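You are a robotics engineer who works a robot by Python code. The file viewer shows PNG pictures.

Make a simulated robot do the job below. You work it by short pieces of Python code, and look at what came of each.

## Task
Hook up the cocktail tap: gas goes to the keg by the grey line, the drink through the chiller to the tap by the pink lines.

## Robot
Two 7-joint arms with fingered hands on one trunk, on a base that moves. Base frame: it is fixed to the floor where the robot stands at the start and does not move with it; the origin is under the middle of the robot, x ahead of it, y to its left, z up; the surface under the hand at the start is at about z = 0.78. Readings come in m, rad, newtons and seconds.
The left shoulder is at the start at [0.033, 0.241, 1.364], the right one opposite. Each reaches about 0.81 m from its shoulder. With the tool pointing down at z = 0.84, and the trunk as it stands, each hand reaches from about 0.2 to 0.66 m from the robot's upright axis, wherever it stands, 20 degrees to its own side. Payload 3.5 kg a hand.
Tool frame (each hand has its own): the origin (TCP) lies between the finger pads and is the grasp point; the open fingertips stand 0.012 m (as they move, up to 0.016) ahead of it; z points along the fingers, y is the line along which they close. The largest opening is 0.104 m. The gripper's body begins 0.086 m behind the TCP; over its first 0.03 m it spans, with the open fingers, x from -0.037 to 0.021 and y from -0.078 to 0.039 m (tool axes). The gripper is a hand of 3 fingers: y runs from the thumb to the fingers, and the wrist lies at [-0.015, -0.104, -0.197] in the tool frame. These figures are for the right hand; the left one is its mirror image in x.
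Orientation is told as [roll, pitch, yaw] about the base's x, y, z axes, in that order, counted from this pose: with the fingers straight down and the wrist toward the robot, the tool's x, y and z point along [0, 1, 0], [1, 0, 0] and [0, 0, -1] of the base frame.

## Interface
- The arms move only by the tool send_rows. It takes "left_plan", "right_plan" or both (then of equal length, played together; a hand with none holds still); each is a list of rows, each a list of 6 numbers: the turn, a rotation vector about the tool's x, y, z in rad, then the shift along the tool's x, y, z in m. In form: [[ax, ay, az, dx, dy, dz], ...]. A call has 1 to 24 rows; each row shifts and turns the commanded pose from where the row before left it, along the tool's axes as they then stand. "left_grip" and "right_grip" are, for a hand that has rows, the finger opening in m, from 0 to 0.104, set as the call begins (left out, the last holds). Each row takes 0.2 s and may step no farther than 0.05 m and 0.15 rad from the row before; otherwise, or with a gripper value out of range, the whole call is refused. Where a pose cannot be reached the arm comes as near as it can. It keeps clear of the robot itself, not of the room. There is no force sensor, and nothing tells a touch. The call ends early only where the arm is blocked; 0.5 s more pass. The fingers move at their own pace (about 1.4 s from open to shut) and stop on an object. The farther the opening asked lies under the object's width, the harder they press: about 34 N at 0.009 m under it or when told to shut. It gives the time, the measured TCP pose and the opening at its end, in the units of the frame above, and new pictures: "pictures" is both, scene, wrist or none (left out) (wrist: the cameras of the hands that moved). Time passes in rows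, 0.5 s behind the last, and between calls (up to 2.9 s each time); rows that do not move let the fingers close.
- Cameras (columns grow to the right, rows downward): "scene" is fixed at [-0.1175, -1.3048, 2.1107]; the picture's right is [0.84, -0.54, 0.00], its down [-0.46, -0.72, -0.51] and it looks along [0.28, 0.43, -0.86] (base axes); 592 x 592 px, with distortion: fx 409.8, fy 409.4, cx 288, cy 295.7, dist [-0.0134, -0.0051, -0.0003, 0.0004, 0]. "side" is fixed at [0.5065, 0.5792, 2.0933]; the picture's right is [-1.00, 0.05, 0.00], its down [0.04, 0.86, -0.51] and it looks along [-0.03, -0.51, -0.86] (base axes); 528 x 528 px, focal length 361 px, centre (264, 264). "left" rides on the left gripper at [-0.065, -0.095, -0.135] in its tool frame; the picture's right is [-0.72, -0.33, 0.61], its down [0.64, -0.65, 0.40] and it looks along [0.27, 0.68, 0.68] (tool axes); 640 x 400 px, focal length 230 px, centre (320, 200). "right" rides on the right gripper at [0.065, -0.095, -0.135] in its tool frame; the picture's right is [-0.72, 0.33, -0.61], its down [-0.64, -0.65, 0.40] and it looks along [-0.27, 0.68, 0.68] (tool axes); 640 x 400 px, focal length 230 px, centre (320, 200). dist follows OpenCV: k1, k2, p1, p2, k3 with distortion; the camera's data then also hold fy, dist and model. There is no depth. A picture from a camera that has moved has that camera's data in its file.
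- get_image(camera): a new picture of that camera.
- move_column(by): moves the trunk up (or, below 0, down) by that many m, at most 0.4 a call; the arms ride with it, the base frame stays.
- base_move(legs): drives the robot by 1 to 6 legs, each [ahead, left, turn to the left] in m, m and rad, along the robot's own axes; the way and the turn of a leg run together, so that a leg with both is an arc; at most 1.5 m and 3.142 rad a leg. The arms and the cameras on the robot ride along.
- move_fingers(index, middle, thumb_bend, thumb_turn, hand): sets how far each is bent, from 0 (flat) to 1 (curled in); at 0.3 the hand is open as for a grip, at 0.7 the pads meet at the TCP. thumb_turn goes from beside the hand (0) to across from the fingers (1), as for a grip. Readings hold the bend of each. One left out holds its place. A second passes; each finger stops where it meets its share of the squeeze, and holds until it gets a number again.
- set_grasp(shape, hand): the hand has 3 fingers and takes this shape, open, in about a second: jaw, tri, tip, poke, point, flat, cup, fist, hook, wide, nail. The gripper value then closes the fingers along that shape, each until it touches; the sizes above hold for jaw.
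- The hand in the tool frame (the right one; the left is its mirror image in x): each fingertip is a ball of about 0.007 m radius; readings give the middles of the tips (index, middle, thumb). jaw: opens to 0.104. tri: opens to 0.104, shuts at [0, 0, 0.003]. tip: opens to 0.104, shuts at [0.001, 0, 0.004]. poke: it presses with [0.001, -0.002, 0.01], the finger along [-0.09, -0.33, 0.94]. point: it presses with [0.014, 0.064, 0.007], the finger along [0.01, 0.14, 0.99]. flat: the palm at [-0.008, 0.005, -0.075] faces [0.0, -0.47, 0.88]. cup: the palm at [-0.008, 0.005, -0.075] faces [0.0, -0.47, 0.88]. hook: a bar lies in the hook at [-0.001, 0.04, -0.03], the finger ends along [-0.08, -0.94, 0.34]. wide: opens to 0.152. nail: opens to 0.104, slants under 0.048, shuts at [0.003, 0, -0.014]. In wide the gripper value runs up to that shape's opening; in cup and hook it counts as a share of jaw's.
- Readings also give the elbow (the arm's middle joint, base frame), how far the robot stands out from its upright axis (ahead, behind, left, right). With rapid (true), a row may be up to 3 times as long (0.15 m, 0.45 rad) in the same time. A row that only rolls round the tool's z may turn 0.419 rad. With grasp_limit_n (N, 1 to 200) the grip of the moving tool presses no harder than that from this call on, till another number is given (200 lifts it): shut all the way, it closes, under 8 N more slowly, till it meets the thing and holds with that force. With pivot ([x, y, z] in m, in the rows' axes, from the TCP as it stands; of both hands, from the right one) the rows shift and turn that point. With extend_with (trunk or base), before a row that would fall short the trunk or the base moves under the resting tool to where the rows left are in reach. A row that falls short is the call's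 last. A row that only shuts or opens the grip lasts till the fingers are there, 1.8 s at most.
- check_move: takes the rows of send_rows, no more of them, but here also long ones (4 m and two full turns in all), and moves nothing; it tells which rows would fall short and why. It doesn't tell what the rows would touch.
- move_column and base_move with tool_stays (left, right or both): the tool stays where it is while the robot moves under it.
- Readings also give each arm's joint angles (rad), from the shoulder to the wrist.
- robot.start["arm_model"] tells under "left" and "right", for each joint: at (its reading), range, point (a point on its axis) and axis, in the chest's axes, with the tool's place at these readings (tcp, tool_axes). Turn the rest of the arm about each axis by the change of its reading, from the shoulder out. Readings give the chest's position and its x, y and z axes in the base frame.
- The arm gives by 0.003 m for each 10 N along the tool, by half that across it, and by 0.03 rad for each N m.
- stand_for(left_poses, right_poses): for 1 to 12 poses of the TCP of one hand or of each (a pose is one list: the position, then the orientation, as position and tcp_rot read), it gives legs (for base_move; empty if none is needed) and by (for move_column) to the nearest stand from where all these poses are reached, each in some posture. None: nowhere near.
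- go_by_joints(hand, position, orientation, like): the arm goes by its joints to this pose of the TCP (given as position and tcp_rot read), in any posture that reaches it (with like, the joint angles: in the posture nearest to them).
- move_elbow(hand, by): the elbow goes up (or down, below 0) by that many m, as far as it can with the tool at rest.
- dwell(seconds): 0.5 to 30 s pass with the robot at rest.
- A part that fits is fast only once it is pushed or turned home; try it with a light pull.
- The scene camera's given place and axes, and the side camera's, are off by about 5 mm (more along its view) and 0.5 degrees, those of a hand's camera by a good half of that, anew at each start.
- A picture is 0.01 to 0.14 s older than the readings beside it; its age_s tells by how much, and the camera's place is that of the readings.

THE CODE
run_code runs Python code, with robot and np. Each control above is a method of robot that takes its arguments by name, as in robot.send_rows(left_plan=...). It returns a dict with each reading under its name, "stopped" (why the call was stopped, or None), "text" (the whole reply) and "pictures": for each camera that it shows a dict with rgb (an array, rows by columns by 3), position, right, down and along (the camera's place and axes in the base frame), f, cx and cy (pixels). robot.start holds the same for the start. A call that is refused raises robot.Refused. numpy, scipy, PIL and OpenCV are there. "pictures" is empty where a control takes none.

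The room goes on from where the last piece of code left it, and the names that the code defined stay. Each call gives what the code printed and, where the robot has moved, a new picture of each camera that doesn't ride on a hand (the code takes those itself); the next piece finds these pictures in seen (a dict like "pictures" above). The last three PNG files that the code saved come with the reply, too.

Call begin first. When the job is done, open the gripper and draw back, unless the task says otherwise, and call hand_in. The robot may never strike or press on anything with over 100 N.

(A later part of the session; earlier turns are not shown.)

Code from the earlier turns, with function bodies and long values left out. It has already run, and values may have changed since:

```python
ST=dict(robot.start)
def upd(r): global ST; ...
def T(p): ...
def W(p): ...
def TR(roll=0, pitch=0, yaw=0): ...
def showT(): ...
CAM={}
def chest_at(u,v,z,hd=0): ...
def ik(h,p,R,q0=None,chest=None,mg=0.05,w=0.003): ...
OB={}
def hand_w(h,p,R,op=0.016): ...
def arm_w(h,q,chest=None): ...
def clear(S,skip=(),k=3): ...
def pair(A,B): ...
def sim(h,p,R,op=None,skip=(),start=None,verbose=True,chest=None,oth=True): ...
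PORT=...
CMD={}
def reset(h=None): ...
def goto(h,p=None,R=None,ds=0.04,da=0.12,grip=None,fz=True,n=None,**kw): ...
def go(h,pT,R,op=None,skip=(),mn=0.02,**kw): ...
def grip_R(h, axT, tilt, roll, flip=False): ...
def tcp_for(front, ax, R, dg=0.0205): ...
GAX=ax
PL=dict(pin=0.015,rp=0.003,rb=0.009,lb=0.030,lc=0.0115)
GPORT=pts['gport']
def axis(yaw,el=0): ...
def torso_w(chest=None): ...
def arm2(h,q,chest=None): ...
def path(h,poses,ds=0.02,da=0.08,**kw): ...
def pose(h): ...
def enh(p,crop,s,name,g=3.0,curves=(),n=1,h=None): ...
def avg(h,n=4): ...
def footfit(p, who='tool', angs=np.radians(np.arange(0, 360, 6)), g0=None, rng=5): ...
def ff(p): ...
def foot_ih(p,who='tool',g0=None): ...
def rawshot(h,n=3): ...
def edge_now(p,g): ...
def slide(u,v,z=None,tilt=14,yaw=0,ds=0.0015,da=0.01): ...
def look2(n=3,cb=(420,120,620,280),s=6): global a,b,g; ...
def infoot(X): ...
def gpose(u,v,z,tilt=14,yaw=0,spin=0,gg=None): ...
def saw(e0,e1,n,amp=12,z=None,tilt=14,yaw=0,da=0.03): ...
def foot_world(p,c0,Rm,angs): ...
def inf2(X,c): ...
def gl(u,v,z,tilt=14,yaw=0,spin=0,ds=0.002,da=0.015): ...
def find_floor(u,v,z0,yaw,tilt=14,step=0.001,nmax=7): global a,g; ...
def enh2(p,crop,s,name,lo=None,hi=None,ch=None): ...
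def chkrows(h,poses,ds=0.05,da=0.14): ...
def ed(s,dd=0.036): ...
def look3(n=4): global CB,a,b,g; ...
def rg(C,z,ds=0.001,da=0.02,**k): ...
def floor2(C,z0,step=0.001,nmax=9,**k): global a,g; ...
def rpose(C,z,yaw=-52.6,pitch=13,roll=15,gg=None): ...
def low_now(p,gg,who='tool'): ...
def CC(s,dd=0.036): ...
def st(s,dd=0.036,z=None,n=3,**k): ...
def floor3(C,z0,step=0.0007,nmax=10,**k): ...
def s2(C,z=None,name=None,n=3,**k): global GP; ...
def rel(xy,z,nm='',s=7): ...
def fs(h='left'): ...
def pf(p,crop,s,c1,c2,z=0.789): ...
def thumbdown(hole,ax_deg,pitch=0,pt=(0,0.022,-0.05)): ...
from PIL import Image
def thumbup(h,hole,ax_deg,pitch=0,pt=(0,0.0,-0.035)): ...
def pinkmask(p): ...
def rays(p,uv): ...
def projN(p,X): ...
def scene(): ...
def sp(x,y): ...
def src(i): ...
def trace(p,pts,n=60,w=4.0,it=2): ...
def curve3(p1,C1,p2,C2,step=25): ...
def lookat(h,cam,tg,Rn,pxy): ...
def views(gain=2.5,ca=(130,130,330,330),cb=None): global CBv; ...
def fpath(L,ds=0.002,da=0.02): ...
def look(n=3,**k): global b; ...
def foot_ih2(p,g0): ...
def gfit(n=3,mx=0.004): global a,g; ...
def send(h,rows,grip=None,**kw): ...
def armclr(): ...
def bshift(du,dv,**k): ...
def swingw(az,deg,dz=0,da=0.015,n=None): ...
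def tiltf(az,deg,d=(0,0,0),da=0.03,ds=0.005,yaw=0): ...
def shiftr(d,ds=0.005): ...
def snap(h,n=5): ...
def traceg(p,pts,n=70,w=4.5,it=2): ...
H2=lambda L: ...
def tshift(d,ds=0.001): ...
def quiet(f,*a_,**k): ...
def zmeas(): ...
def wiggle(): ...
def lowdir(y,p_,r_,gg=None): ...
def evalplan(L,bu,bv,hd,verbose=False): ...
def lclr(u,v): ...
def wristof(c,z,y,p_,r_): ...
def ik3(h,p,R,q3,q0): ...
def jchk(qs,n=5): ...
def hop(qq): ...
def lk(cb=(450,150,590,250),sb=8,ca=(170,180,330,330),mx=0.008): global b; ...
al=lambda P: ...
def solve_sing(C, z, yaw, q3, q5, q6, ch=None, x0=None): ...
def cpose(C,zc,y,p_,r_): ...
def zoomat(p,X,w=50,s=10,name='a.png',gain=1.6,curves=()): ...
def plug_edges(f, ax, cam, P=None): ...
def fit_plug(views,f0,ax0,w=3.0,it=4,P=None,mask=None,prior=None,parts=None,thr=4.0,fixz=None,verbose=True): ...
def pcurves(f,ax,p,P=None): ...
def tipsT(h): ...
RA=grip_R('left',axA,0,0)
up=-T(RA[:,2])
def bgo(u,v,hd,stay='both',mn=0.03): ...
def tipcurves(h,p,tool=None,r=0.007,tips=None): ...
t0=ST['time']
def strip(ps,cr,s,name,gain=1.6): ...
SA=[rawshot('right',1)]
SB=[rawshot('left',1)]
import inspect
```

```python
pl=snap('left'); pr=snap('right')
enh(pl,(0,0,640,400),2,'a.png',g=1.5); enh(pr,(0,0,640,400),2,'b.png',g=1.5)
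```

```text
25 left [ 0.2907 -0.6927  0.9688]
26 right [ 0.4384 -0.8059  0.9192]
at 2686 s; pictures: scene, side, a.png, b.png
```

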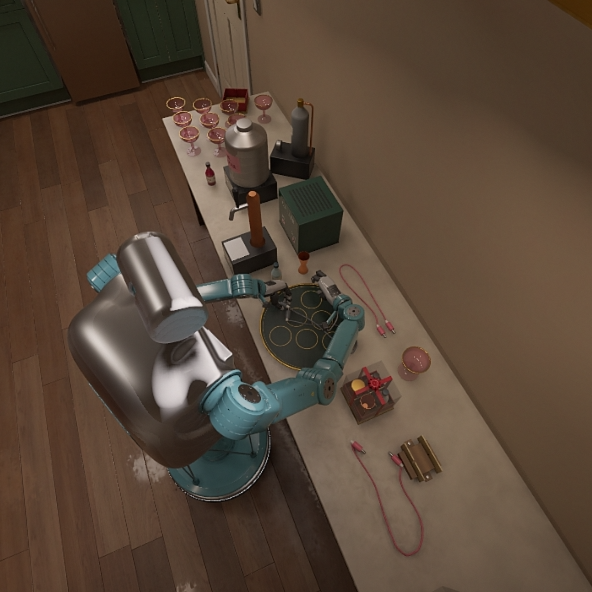

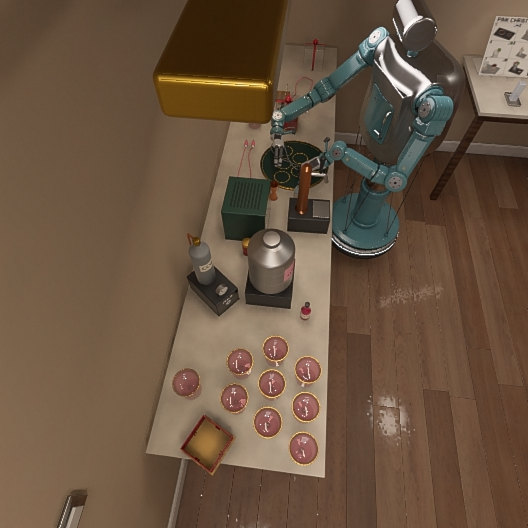

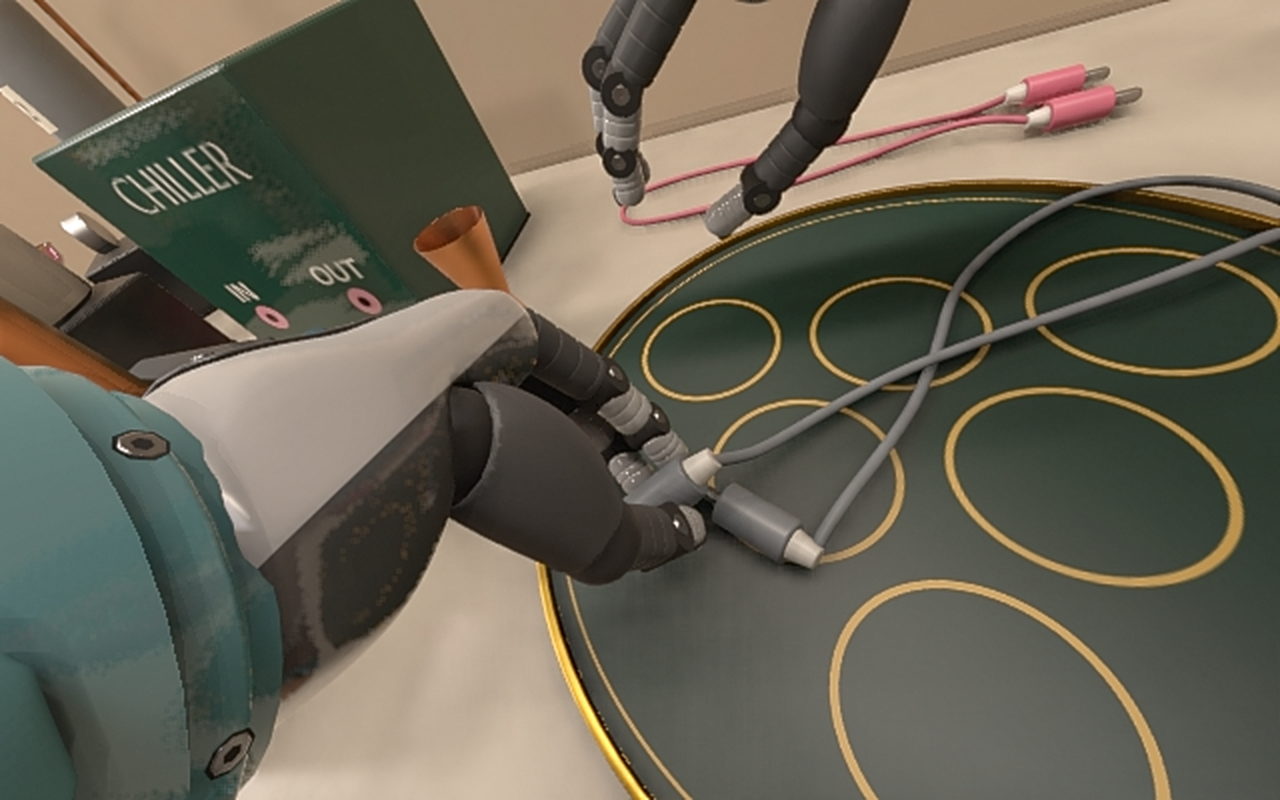

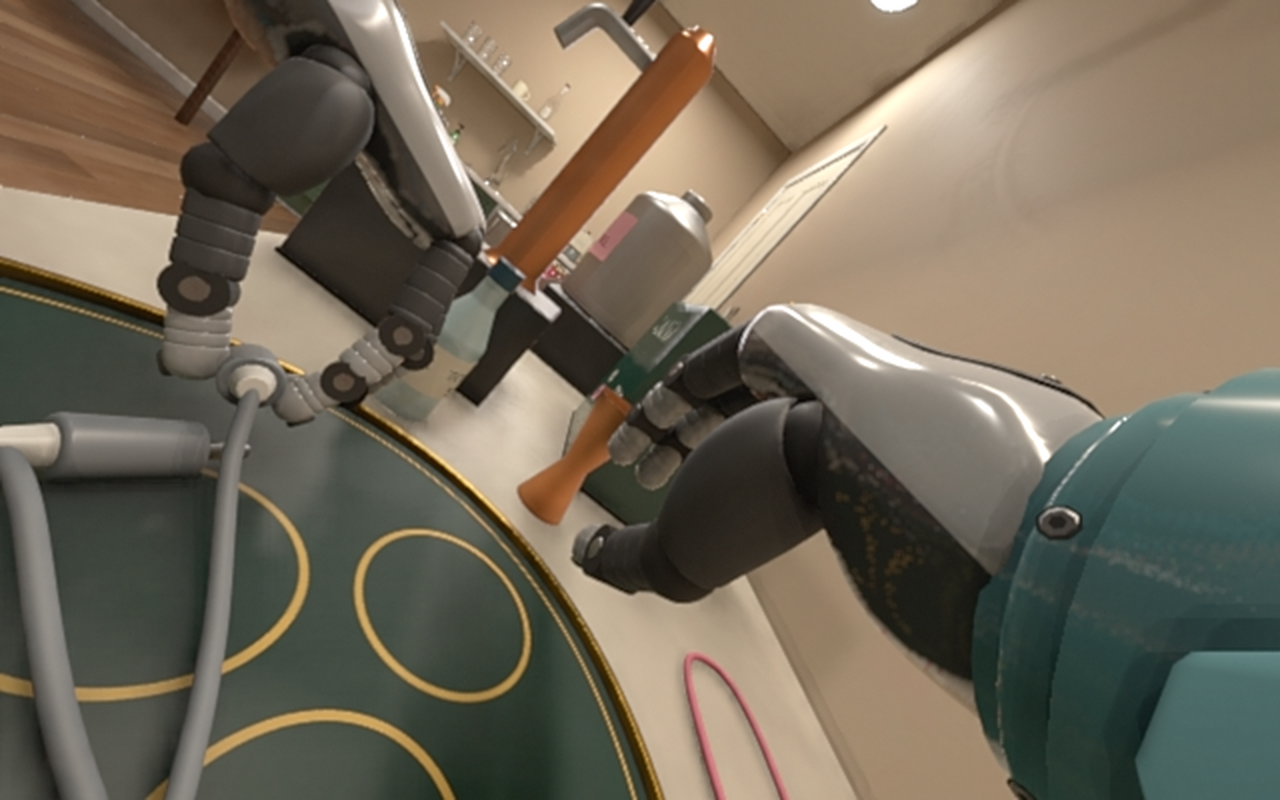

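```python
print(GPORT,GAX)
ports={'gas':(np.array(GPORT),np.array(GAX)),'kgas':(PORT['kgas'],axis(0)),'kdrink':(PORT['kdrink'],axis(0)),'cin':(PORT['cin'],axis(0)),'cout':(np.array([0.507,-0.385,0.8297]),axis(0)),'tap':(PORT['tap'],axis(0))}
for nm,(P_,A_) in ports.items():
    for h in ('left','right'):
        print(nm,h)
        for tl in (0,8,16):
            row=[]
            for rl in (-15,0,15,30,45):
                R_=grip_R(h,A_,tl,rl); p_=tcp_for(P_,A_,R_,0.018)
                H_=hand_w(h,W(p_),R_,0.016); H_=H_[np.linalg.norm(H_[:,:3]-W(p_),axis=1)>0.035]
                c=clear(H_)[0]; row.append('%5.0f %-7s'%(c[0]*1000,c[1]))
            print('   ',tl,' '.join(row))
```

```text
[0.6135 0.0868 0.8296] [ 0.7834 -0.6215  0.    ]
gas left
    0    -6 gasb       -5 gasb       -6 gauge      -4 gasb       -4 gasb   
    8    -0 gasb       -0 gasb       -0 gasb       -0 gasb       -0 gasb   
    16     3 gasb        3 gasb        3 gasb        3 gasb        3 gasb   
gas right
    0    -6 gasb      -38 keg       -74 keg      -103 keg       -90 keg    
    8    -0 gasb      -48 keg       -94 keg      -109 keg      -104 keg    
    16     3 gasb      -49 keg       -96 keg      -115 keg      -117 keg    
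kgas left
    0   -12 keg        -7 keg        -5 kegb       -4 kegb      -38 g1     
    8    -1 kegb       -1 kegb       -6 bottle     -5 bottle    -12 g1     
    16     2 kegb       -4 bottle    -18 bottle    -16 bottle    -15 bottle 
kgas right
    0   -36 keg       -28 keg       -18 keg       -15 keg       -12 keg    
    8    -8 keg        -6 keg        -1 kegb       -1 kegb       -1 kegb   
    16   -11 bottle      2 kegb        2 kegb        2 kegb        2 kegb   
kdrink left
    0   -36 keg       -28 keg       -18 keg       -15 bottle    -20 bottle 
    8    -8 keg        -6 keg        -1 kegb       -8 bottle    -23 bottle 
    16     2 kegb        2 kegb        2 kegb       -3 bottle    -44 bottle 
kdrink right
    0   -12 keg        -7 keg        -5 kegb       -4 kegb       -4 kegb   
    8    -1 kegb       -1 kegb       -1 kegb       -1 kegb       -1 kegb   
    16     2 kegb        2 kegb        2 kegb        2 kegb        0 tapb   
cin left
    0   -27 chil      -27 chil      -23 chil      -48 keg       -68 keg    
    8    -9 chil       -9 chil      -21 keg       -59 keg       -83 keg    
    16     0 chil        0 chil      -20 keg       -57 keg       -80 keg    
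cin right
    0   -27 chil      -27 chil      -38 chil      -37 chil      -29 chil   
    8    -9 chil      -17 tower     -16 chil      -16 chil      -16 jigger 
    16   -16 tower     -34 tower     -13 tower     -12 tapb      -20 tapb   
cout left
    0   -27 chil      -27 chil      -38 chil      -38 chil      -30 chil   
    8    -8 chil       -9 chil      -15 chil      -15 chil       -9 chil   
    16     1 chil        1 chil        1 chil        1 chil        1 chil   
cout right
    0   -27 chil      -27 chil      -23 chil      -19 chil      -21 jigger 
    8    -8 chil       -8 chil       -7 chil       -6 chil      -12 jigger 
    16     1 chil        1 chil        1 chil      -10 sbottle    -2 sbottle
tap left
    0    -7 tapb       -6 tapb       -5 tapb       -5 tapb       -5 tapb   
    8    -1 tapb       -1 tapb       -1 tapb       -1 tapb       -1 tapb   
    16     2 tapb        2 tapb        2 tapb        2 tapb        2 tapb   
tap right
    0    -7 tapb       -6 tapb       -5 tapb       -5 tapb       -5 tapb   
    8    -1 tapb       -1 tapb       -1 tapb       -1 tapb       -1 tapb   
    16     2 tapb        2 tapb        2 tapb        2 tapb        2 tapb
at 2686 s; pictures: none, as the robot has not moved
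```

```python
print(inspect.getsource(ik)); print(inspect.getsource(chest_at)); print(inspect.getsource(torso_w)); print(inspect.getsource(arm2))
for h in ('left','right'): print([ (np.round(j['range'],2).tolist()) for j in robot.start['arm_model'][h]['joints']] if 'joints' in robot.start['arm_model'][h] else robot.start['arm_model'][h].keys())
fB0=np.array([0.377,-0.651,0.7943]); aB0=axis(60)
RB=grip_R('right',aB0,5,0); pB=tcp_for(fB0,aB0,RB,0.0165)
res=[]
for hd in (30,45,60,75):
  for u in (-0.06,-0.02):
    for v in (-0.8,-0.9,-1.0,-1.1):
      for cz in (1.18,1.24,1.3):
        ch=chest_at(u,v,cz,hd)
        q,e=ik('right',W(pB),RB,np.array(ST['right_joint angles']),ch,mg=0.05)
        if e<0.001:
            A_=arm_w('right',q,ch); res.append((hd,u,v,cz,q.round(2),clear(A_)[0],clear(torso_w(ch))[0]))
for r in res: print(r)
print(clear(hand_w('right',W(pB),RB,0.028)))
```

```text
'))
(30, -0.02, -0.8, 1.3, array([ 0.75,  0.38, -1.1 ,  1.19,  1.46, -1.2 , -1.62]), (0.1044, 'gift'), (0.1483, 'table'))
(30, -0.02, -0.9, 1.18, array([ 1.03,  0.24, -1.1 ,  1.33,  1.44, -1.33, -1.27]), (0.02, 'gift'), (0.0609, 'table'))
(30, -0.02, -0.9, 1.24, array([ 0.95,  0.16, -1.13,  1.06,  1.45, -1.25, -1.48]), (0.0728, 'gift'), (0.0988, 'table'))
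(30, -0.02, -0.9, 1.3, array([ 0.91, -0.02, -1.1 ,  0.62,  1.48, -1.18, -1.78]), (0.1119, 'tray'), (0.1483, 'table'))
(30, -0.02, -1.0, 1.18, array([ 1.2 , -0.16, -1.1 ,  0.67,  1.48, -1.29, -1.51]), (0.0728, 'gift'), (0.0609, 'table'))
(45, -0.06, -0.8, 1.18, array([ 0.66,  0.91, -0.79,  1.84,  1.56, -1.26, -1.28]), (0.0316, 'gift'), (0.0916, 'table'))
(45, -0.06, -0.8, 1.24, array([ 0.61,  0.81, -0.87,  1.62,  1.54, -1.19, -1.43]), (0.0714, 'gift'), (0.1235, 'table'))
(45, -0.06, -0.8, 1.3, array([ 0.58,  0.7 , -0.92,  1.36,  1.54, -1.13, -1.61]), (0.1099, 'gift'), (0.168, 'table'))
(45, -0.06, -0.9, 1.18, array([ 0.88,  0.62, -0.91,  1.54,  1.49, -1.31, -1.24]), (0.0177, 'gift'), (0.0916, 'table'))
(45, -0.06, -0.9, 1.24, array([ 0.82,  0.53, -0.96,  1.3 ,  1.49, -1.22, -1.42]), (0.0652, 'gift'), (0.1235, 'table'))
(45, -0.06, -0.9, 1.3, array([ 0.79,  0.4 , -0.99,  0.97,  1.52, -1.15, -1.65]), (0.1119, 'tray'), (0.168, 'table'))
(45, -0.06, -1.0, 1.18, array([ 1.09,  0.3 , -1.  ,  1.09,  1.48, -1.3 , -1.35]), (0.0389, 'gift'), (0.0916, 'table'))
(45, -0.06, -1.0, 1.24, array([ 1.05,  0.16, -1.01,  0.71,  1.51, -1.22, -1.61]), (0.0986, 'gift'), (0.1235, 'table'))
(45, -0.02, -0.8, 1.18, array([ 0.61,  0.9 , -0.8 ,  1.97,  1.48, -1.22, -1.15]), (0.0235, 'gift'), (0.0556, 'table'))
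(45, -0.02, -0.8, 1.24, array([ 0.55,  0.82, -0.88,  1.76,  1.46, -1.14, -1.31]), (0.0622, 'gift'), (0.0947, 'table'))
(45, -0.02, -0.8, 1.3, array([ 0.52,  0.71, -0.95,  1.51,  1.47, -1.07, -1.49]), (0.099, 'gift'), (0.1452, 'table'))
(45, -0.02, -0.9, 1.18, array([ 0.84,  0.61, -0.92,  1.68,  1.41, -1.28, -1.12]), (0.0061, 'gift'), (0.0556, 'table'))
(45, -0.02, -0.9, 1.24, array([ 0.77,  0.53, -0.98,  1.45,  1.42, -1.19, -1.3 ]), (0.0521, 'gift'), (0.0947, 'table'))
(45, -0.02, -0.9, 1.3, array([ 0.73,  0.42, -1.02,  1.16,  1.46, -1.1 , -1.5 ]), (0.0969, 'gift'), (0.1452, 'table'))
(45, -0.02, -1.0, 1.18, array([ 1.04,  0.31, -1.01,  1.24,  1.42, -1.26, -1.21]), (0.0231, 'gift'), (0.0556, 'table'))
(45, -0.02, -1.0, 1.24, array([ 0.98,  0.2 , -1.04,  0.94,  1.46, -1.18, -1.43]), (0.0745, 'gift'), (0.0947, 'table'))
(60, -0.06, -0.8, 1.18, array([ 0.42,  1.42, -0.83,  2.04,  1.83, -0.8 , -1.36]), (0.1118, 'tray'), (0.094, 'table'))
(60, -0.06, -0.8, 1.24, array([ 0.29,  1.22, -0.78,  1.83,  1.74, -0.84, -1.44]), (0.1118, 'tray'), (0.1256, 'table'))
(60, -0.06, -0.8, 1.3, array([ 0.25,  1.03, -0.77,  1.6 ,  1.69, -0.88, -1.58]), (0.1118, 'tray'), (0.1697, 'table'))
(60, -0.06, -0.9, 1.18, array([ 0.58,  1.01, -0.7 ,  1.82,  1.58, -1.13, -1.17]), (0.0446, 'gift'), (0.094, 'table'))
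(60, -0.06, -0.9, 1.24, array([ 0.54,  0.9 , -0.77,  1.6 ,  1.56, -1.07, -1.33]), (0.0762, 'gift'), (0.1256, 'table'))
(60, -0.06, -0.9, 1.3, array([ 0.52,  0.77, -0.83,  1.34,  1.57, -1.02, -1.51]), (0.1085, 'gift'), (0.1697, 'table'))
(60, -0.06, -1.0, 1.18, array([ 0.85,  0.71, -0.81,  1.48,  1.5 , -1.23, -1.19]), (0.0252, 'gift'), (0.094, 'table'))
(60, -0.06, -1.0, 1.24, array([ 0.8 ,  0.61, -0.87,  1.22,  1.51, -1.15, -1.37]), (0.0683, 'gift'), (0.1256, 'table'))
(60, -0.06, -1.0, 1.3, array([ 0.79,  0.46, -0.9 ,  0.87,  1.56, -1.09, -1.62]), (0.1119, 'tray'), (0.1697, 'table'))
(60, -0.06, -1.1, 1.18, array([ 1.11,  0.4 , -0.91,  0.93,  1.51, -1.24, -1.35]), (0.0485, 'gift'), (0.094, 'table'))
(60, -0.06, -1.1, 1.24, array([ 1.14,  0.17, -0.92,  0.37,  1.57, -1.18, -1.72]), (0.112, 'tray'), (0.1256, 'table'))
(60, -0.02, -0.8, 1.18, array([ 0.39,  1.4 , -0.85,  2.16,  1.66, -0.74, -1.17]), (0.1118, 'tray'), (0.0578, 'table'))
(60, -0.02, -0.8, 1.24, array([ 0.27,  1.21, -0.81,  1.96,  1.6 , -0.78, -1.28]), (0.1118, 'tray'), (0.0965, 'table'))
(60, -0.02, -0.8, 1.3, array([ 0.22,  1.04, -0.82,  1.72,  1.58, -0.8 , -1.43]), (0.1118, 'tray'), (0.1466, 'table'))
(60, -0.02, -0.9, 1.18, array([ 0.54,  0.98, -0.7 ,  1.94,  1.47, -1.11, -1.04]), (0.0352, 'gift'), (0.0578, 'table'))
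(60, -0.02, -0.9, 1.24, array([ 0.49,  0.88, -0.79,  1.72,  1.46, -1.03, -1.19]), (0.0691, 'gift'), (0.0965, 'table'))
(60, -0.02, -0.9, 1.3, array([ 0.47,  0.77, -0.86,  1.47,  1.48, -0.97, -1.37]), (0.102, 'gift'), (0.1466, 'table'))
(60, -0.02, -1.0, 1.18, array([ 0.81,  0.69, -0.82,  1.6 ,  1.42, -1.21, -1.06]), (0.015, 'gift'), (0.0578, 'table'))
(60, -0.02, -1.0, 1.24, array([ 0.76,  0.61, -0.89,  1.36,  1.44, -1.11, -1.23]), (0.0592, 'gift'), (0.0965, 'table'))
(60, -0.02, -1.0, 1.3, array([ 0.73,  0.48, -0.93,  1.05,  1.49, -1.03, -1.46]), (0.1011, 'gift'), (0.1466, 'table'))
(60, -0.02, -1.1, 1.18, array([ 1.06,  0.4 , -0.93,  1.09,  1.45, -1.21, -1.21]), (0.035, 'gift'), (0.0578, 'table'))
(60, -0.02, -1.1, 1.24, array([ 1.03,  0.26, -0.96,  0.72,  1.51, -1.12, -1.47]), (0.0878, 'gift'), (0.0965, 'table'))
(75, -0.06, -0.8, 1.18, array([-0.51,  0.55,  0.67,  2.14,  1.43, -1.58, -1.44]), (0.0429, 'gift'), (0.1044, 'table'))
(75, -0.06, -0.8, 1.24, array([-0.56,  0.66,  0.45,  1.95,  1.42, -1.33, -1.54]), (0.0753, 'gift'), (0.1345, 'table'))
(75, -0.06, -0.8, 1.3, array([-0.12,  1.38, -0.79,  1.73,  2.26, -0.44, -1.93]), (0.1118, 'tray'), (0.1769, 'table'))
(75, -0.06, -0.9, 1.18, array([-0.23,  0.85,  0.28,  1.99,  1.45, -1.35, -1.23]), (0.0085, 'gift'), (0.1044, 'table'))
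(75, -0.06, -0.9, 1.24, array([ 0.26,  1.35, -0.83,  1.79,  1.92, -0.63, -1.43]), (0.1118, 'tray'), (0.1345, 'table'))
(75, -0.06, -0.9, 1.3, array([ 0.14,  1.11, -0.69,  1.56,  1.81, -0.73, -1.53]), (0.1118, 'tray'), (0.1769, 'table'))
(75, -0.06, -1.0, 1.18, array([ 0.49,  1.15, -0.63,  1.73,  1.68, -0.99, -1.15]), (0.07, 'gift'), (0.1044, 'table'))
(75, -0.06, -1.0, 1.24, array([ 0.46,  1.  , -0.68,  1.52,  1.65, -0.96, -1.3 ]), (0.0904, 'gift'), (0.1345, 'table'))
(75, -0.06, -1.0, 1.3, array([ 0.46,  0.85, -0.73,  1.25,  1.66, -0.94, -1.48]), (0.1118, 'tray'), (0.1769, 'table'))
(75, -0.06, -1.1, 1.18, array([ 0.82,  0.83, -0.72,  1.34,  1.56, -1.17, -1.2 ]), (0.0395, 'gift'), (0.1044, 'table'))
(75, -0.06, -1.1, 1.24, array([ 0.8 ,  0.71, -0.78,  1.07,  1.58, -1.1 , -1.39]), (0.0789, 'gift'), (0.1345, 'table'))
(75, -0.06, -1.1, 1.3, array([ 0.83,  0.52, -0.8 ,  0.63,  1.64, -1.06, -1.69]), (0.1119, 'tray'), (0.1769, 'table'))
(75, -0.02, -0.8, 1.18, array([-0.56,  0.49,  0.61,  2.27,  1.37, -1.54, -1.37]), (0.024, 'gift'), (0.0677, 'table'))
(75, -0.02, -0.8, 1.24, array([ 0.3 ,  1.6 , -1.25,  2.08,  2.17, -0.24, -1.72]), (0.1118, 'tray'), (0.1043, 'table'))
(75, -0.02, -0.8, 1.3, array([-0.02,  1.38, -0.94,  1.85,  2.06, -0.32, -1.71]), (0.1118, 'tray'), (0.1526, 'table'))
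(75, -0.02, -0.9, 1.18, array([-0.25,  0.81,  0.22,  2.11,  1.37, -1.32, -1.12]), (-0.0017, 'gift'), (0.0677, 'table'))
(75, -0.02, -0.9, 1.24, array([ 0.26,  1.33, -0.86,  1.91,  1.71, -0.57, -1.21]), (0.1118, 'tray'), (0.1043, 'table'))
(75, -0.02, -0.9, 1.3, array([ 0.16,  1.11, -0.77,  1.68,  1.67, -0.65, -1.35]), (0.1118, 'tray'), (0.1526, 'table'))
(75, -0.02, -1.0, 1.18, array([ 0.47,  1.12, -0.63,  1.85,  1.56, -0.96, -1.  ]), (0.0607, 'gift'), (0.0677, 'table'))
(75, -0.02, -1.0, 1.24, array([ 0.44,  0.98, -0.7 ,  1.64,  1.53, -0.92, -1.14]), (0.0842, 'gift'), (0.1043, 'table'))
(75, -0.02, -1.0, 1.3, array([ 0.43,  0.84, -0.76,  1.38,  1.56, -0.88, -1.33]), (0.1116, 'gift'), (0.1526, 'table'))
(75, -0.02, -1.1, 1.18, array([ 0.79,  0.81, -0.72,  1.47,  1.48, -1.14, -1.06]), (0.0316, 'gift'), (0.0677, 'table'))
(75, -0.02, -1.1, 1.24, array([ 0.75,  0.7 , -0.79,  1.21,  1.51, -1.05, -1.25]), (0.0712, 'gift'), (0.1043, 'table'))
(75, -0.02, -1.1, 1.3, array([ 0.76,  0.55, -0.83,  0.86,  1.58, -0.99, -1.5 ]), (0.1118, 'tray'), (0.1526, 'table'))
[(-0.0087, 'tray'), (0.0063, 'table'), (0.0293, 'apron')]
at 2686 s; pictures: none, as the robot has not moved
```

```python
ch=chest_at(-0.04,-0.86,1.27,35)
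qB,e=ik('right',W(pB),RB,np.array(ST['right_joint angles']),ch,mg=0.05); print(qB.round(2),e)
O=[]
for dz in (0,0.03,0.06):
    q,e=ik('right',W(pB+[0,0,dz]),RB,qB,ch,mg=0.05); O+=[hand_w('right',W(pB+[0,0,dz]),RB,0.03),arm_w('right',q,ch)]
O=np.vstack(O); Tt=torso_w(ch)
rs=np.random.RandomState(0); out=[]
for i in range(6000):
    p=np.array([rs.uniform(0.25,0.62),rs.uniform(-0.68,-0.5),rs.uniform(0.83,1.0)]); rp=(rs.uniform(-30,30),rs.uniform(-50,10),rs.uniform(-90,50)); R=TR(*rp)
    H=hand_w('left',W(p),R,0.016); c=clear(H)[0][0]
    if c<0.02: continue
    d=pair(H,O)
    if d<0.02: continue
    cam=W(p)+R@CAM['left'][0]; 
    out.append((p,rp,R,c,d,cam))
print(len(out)); res=[]
for p,rp,R,c,d,cam in out[:1500]:
    v=R.T@(W(pB)-cam); C=CAM['left']
    ax_=np.array([0.27,0.68,0.68]); rr=np.array([-0.72,-0.33,0.61]); dd=np.array([0.64,-0.65,0.40])
    if v@ax_<0.02: continue
    x,y=320+230*(v@rr)/(v@ax_),200+230*(v@dd)/(v@ax_)
    if not(345<x<620 and 20<y<380): continue
    q,e=ik('left',W(p),R,np.array(ST['left_joint angles']),ch,mg=0.1)
    if e>0.001: continue
    A_=arm_w('left',q,ch)
    if clear(A_)[0][0]<0.03 or pair(A_,O)<0.03: continue
    res.append((round(np.linalg.norm(v),3),p.round(3),np.round(rp),c,round(d,3),T(cam).round(3),round(x),round(y),q.round(2)))
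    if len(res)>25: break
for r in sorted(res,key=lambda r:r[0]): print(*r)
```

```text
[ 0.83  0.35 -1.06  1.15  1.47 -1.22 -1.55] 3.673485025834424e-05
1925
0.181 [ 0.273 -0.604  0.874] [ 21. -48.  44.] 0.0515 0.036 [ 0.249 -0.779  0.872] 543 178 [ 0.34 -0.02 -1.38  1.4  -1.24 -1.79  1.44]
0.225 [ 0.309 -0.52   0.906] [ 24. -40.   3.] 0.0511 0.08 [ 0.18  -0.641  0.917] 615 122 [ 0.23  0.46 -0.94  1.92 -0.9  -0.79  1.01]
0.23 [ 0.261 -0.552  0.831] [ -8. -18.  39.] 0.0351 0.089 [ 0.186 -0.673  0.937] 515 146 [ 0.09  0.33 -0.82  1.94 -0.53 -1.06  1.13]
0.231 [ 0.348 -0.541  0.908] [  4. -49.  -4.] 0.0335 0.068 [ 0.183 -0.605  0.921] 576 239 [ 0.19  0.4  -0.67  1.73 -0.38 -0.09  0.72]
0.239 [ 0.342 -0.589  0.883] [ -8. -19.  15.] 0.051 0.027 [ 0.223 -0.669  0.988] 453 246 [ 0.41  0.33 -0.9   1.87 -0.04 -0.94  0.76]
0.268 [ 0.291 -0.607  0.899] [-11. -48.  13.] 0.0805 0.027 [ 0.133 -0.684  0.925] 454 275 [-0.17  0.23 -0.54  1.91 -0.49 -0.1   0.68]
0.272 [ 0.294 -0.565  0.854] [ 27. -19. -32.] 0.0515 0.028 [ 0.13  -0.602  0.911] 383 151 [ 0.59  0.68 -1.26  1.9  -0.06 -0.54  0.37]
0.276 [ 0.351 -0.536  0.862] [ 27.  -9. -60.] 0.0241 0.039 [ 0.194 -0.503  0.936] 370 138 [ 0.57  0.37 -0.72  1.52  1.12 -0.9  -1.31]
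0.276 [ 0.331 -0.568  0.849] [ -2. -31. -46.] 0.0361 0.03 [ 0.183 -0.5    0.919] 381 209 [ 0.45  0.06 -0.18  1.2   1.29 -1.32 -1.44]
0.278 [ 0.273 -0.636  0.903] [ 1. -4. 44.] 0.0961 0.027 [ 0.247 -0.757  1.031] 431 193 [ 0.34  0.01 -0.99  1.97 -0.44 -1.79  1.  ]
0.279 [ 0.276 -0.627  0.856] [ -5. -42.  -5.] 0.0398 0.023 [ 0.108 -0.665  0.896] 385 238 [ 0.05  0.49 -0.8   1.83 -0.35 -0.08  0.73]
0.309 [ 0.302 -0.524  0.905] [ -1. -23. -11.] 0.0519 0.087 [ 0.153 -0.561  0.993] 464 183 [ 0.68  0.78 -1.12  1.91  0.52 -0.49  0.42]
0.31 [ 0.274 -0.526  0.858] [  4.  -4. -26.] 0.0578 0.071 [ 0.15  -0.546  0.982] 367 129 [ 0.56  0.58 -0.85  1.79  0.86 -0.97 -0.3 ]
0.311 [ 0.464 -0.54   0.965] [-9. -4. 13.] 0.0759 0.076 [ 0.372 -0.604  1.102] 581 379 [ 0.91  0.01 -0.7   1.28  0.44 -1.19  0.38]
0.314 [ 0.363 -0.574  0.987] [ 18.  -7. -12.] 0.1072 0.047 [ 0.237 -0.654  1.083] 511 201 [ 0.82  0.27 -0.98  1.92  0.31 -1.4   0.23]
0.318 [ 0.271 -0.602  0.883] [ 12. -27. -65.] 0.0705 0.035 [ 0.13  -0.515  0.945] 352 258 [ 0.29  0.22 -0.31  1.63  1.35 -1.36 -1.46]
0.319 [ 0.289 -0.617  0.956] [ 11. -13.   9.] 0.1318 0.027 [ 0.186 -0.725  1.052] 447 212 [ 0.5   0.25 -1.04  2.18 -0.17 -1.57  0.6 ]
0.32 [ 0.333 -0.509  0.906] [ 21.  -8. -48.] 0.026 0.075 [ 0.179 -0.5    0.995] 402 132 [ 0.64  0.49 -0.75  1.69  1.04 -0.97 -0.9 ]
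0.326 [ 0.301 -0.603  0.973] [ 19. -44. -68.] 0.0541 0.042 [ 0.15  -0.511  0.984] 461 322 [ 0.32  0.05 -0.09  1.65  1.48 -1.49 -1.49]
0.327 [ 0.258 -0.606  0.913] [-15. -15.  15.] 0.1074 0.052 [ 0.14  -0.666  1.032] 405 220 [ 0.25  0.53 -0.83  2.22  0.12 -1.03  0.79]
0.328 [ 0.311 -0.568  0.928] [-16.   6.  -4.] 0.0643 0.048 [ 0.23  -0.588  1.085] 399 203 [ 0.65  0.3  -0.66  1.75  0.79 -1.42  0.21]
0.33 [ 0.302 -0.615  0.989] [ 25. -33. -42.] 0.1487 0.041 [ 0.127 -0.613  1.016] 490 272 [ 0.79  0.78 -1.28  2.17  0.13 -0.43  0.41]
0.332 [ 0.42  -0.574  0.976] [-3.  7. -9.] 0.0972 0.06 [ 0.334 -0.619  1.124] 481 250 [ 0.97 -0.01 -0.72  1.31  0.62 -1.46  0.02]
0.335 [ 0.259 -0.668  0.945] [ -3. -18.  36.] 0.1344 0.04 [ 0.185 -0.792  1.048] 421 231 [ 0.21  0.08 -1.12  2.18 -0.68 -1.63  0.94]
0.34 [ 0.273 -0.517  0.956] [ 24. -10. -16.] 0.1031 0.096 [ 0.136 -0.596  1.036] 461 114 [ 0.61  0.67 -0.96  2.22  0.25 -1.18  0.22]
0.371 [ 0.252 -0.555  0.986] [ 13. -39. -22.] 0.1418 0.107 [ 0.08  -0.585  1.017] 492 243 [ 0.4   0.96 -0.95  2.26 -0.06 -0.34  0.7 ]
at 2686 s; pictures: none, as the robot has not moved
```

```python
reset()
go('right',[0.49,-0.70,0.95],TR(0,-30,92))
go('right',[0.45,-0.80,0.96],TR(0,-15,90))
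pL,RL=pose('left')
RL1=TR(0,0,25)
print(sim('left',W([0.385,-0.625,0.86]),RL1))
path('left',[([0.372,-0.633,0.84],TR(-12,0,30)),([0.385,-0.625,0.86],RL1)],ds=0.008,da=0.05)
fs('left')
pl=snap('left'); pr=snap('right')
enh(pl,(200,100,520,400),3,'a.png',g=1.5); enh(pr,(0,0,640,400),2,'b.png',g=1.5)
```

```text
sim right ikerr 0.0000 [(0.039, 'a:gift'), (0.0757, 'h:tray'), (0.0907, 'h:table'), (0.0922, 'h:gift')] other 0.086 q [ 0.84  0.51 -0.71  1.42  1.67 -0.88 -0.95]
right T [ 0.4931 -0.7022  0.9502] err mm [ 3.1 -2.2  0.2] fk [ 1.7 -0.2  2. ] rot [1. 0. 6.] open 0.0303
sim right ikerr 0.0000 [(0.0933, 'a:gift'), (0.1197, 'h:gift'), (0.1376, 'h:tray'), (0.1526, 'h:table')] other 0.135 q [ 0.8   0.82 -0.74  1.83  1.5  -0.99 -0.57]
right T [ 0.449  -0.7994  0.9598] err mm [-1.   0.6 -0.2] fk [-1.3  1.5  1. ] rot [ 3. -3. -3.] open 0.0303
sim left ikerr 0.0000 [(0.0311, 'h:tray'), (0.0461, 'h:table'), (0.066, 'h:sbottle'), (0.1295, 'a:sbottle')] other 0.088 q [ 0.58  0.12 -0.81  1.76 -0.07 -1.57  0.85]
(np.float64(1.565377091887427e-05), 0.0311, 0.0879923238341817, array([ 0.5751,  0.1172, -0.8065,  1.7569, -0.0674, -1.5701,  0.8501]))
left T [ 0.385  -0.6256  0.8613] err mm [ 0.  -0.6  1.3] rot [ 3.  6. -5.] q [0.609, 0.145, -0.846, 1.763, -0.028, -1.583, 0.888]
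tri 0.0105 [0.65, 0.66, 0.64, 1.0] [[-0.009, 0.012, 0.0051], [0.0085, 0.0117, 0.0049], [-0.001, -0.0172, 0.0032]]
27 left [ 0.3249 -0.7225  0.9982]
28 right [ 0.3828 -0.9299  1.0701]
at 2691 s; pictures: scene, side, a.png, b.png
```

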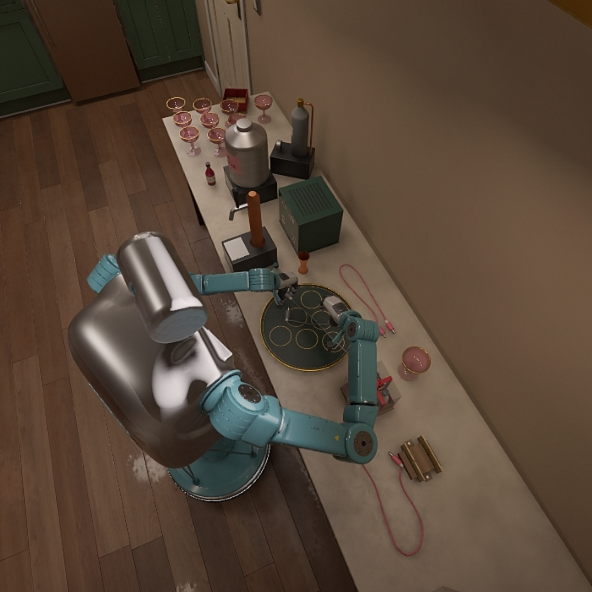

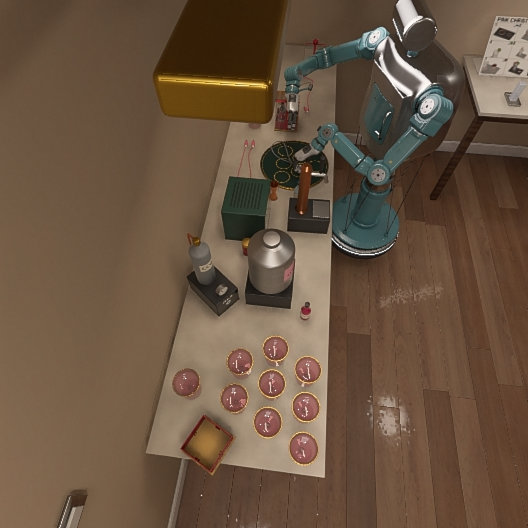

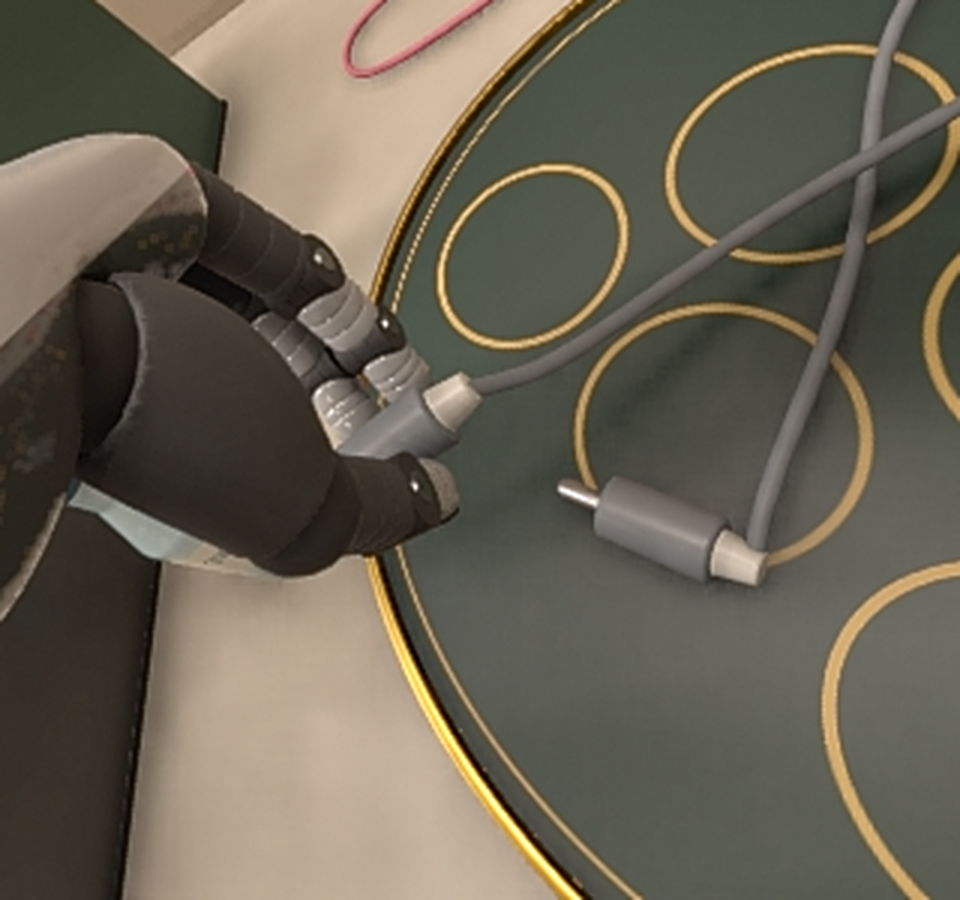

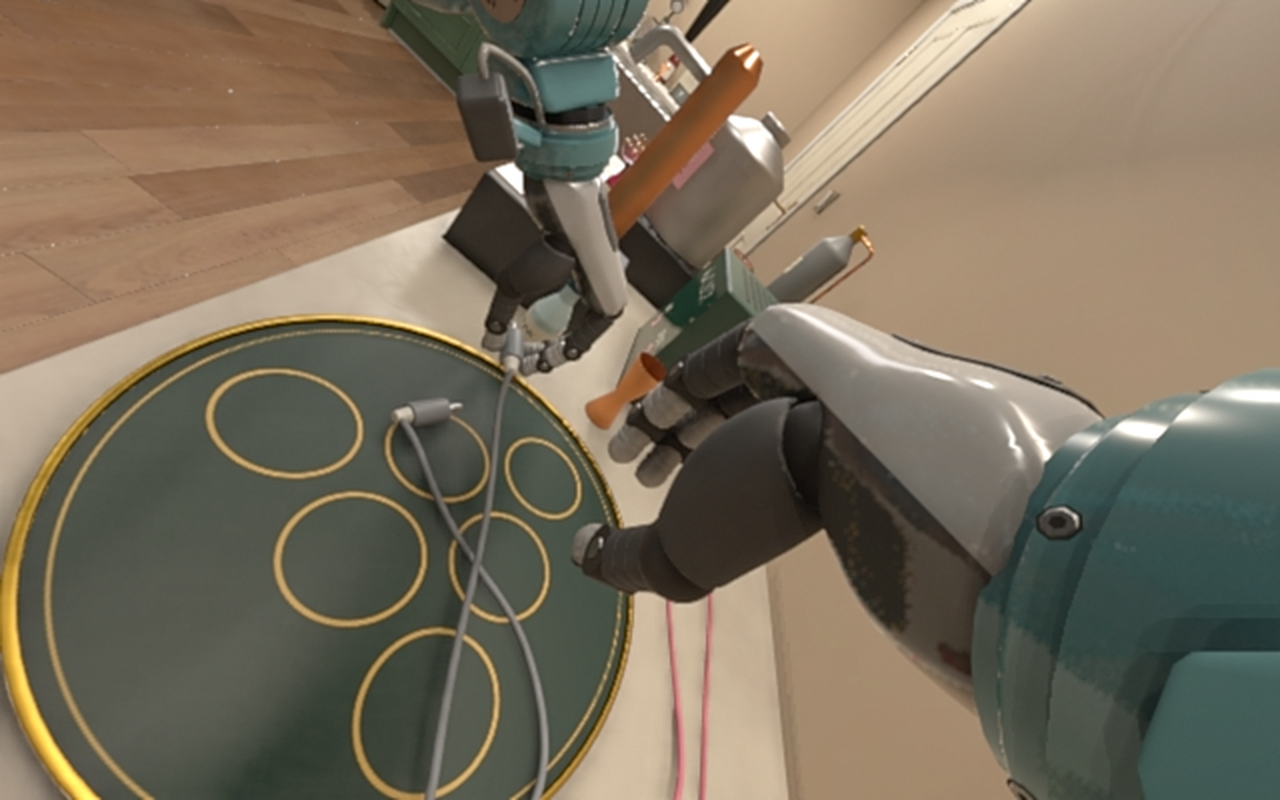

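```python
print(sim('left',W([0.50,-0.58,0.94]),TR(0,-5,5)))
path('left',[([0.44,-0.61,0.88],TR(0,-3,15)),([0.50,-0.58,0.94],TR(0,-5,5))],ds=0.01,da=0.05)
fs('left')
pl=snap('left'); pr=snap('right')
enh(pl,(0,0,640,400),2,'a.png',g=1.5); enh(pr,(0,0,640,400),2,'b.png',g=1.5)
```

```text
sim left ikerr 0.0000 [(0.0726, 'h:jigger'), (0.0743, 'h:tray'), (0.0781, 'h:sbottle'), (0.0893, 'h:table')] other 0.079 q [ 0.94  0.13 -0.74  1.41  0.34 -1.29  0.44]
(np.float64(1.8532469497030915e-05), 0.0726, 0.07947576344957148, array([ 0.9425,  0.1334, -0.7398,  1.4061,  0.3445, -1.2851,  0.4383]))
left T [ 0.499  -0.5813  0.9406] err mm [-1.  -1.3  0.6] rot [-4.  1. -2.] q [0.948, 0.145, -0.754, 1.417, 0.358, -1.288, 0.45]
tri 0.0105 [0.65, 0.66, 0.64, 1.0] [[-0.009, 0.012, 0.0051], [0.0085, 0.0117, 0.0049], [-0.001, -0.0172, 0.0032]]
29 left [ 0.3978 -0.6533  1.0678]
30 right [ 0.3828 -0.9299  1.0701]
at 2696 s; pictures: scene, side, a.png, b.png
```

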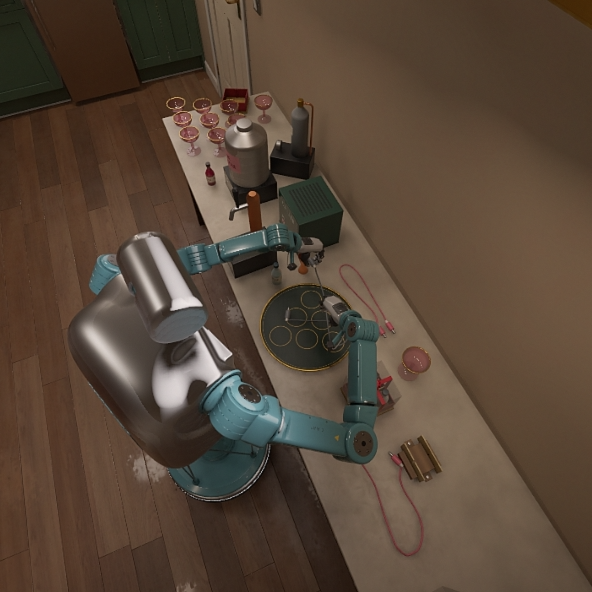

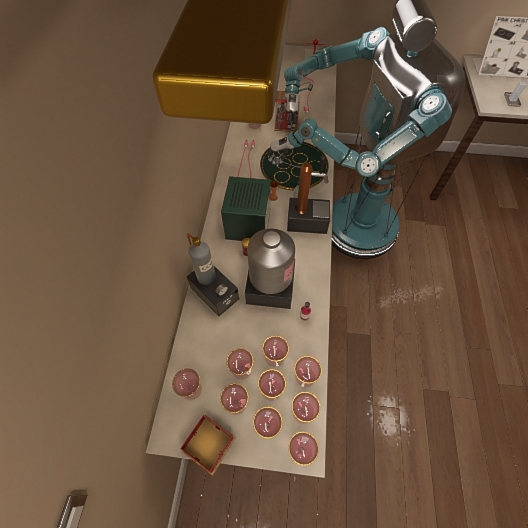

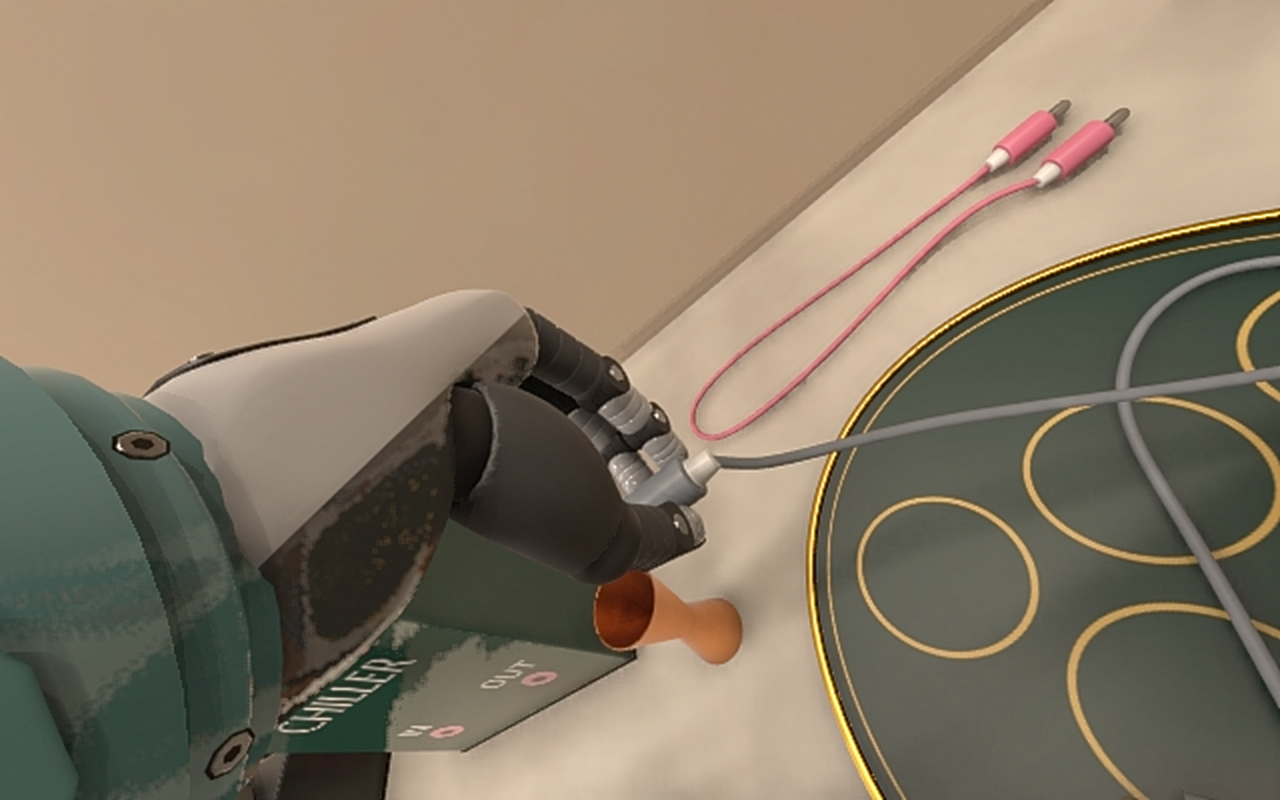

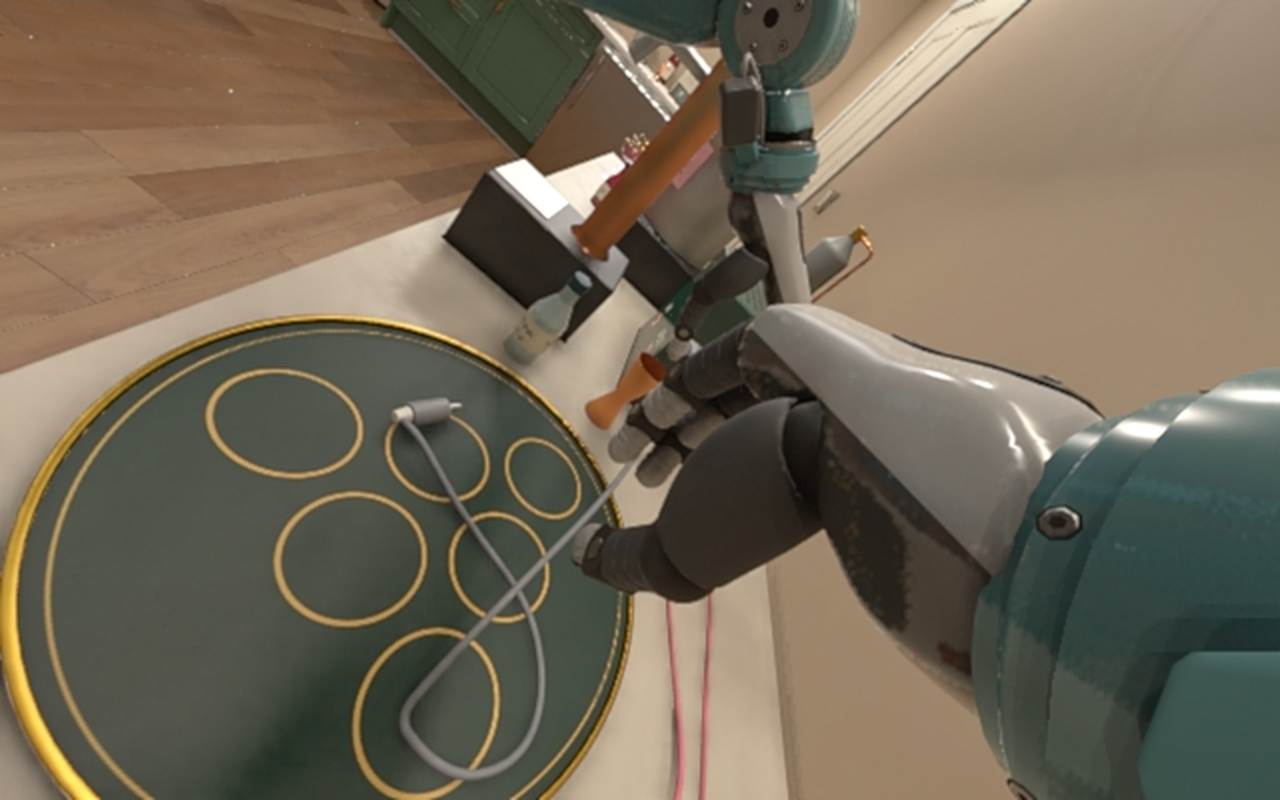

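```python
pL,RL=pose('left')
for hd,cz,u,v in ((35,1.27,-0.04,-0.86),(32,1.25,-0.04,-0.86),(30,1.25,-0.04,-0.85)):
    ch=chest_at(u,v,cz,hd)
    qL,e=ik('left',pL,RL,np.array(ST['left_joint angles']),ch,mg=0.05); OL=np.vstack([hand_w('left',pL,RL,0.016),arm_w('left',qL,ch)])
    print(hd,'left',qL.round(2),round(e,4),clear(arm_w('left',qL,ch))[0])
    for dz in (0,0.03,0.06,0.1):
        q,e=ik('right',W(pB+[0,0,dz]),RB,qB,ch,mg=0.05); print('  ',dz,q.round(2),round(e,4),round(pair(np.vstack([hand_w('right',W(pB+[0,0,dz]),RB,0.03),arm_w('right',q,ch)]),OL),3),clear(arm_w('right',q,ch))[0])
```

```text
35 left [ 0.99 -0.12 -0.86  1.03  0.38 -1.05  0.32] 0.0001 (0.1161, 'spout')
   0 [ 0.83  0.35 -1.06  1.15  1.47 -1.22 -1.55] 0.0 0.044 (0.0883, 'gift')
   0.03 [ 0.86  0.39 -1.06  1.26  1.48 -1.26 -1.46] 0.0 0.027 (0.0958, 'gift')
   0.06 [ 0.89  0.43 -1.04  1.35  1.49 -1.3  -1.39] 0.0 0.01 (0.1044, 'gift')
   0.1 [ 0.93  0.46 -1.02  1.45  1.51 -1.35 -1.3 ] 0.0 -0.01 (0.1172, 'gift')
32 left [ 0.99 -0.04 -0.83  1.2   0.37 -1.16  0.36] 0.0 (0.1071, 'spout')
   0 [ 0.89  0.31 -1.08  1.17  1.46 -1.26 -1.51] 0.0 0.044 (0.0771, 'gift')
   0.03 [ 0.91  0.35 -1.07  1.27  1.47 -1.3  -1.43] 0.0 0.027 (0.0839, 'gift')
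   0.06 [ 0.95  0.37 -1.05  1.35  1.49 -1.34 -1.36] 0.0 0.01 (0.0922, 'gift')
   0.1 [ 0.99  0.4  -1.03  1.44  1.51 -1.4  -1.28] 0.0 -0.01 (0.1041, 'gift')
30 left [ 0.96 -0.   -0.83  1.26  0.35 -1.19  0.4 ] 0.0 (0.1, 'spout')
   0 [ 0.89  0.29 -1.09  1.16  1.47 -1.27 -1.53] 0.0 0.044 (0.0793, 'gift')
   0.03 [ 0.92  0.33 -1.08  1.26  1.47 -1.31 -1.45] 0.0 0.027 (0.0858, 'gift')
   0.06 [ 0.95  0.35 -1.06  1.34  1.49 -1.35 -1.38] 0.0 0.01 (0.0937, 'gift')
   0.1 [ 1.    0.38 -1.04  1.43  1.52 -1.41 -1.29] 0.0 -0.01 (0.1055, 'gift')
at 2696 s; pictures: none, as the robot has not moved
```

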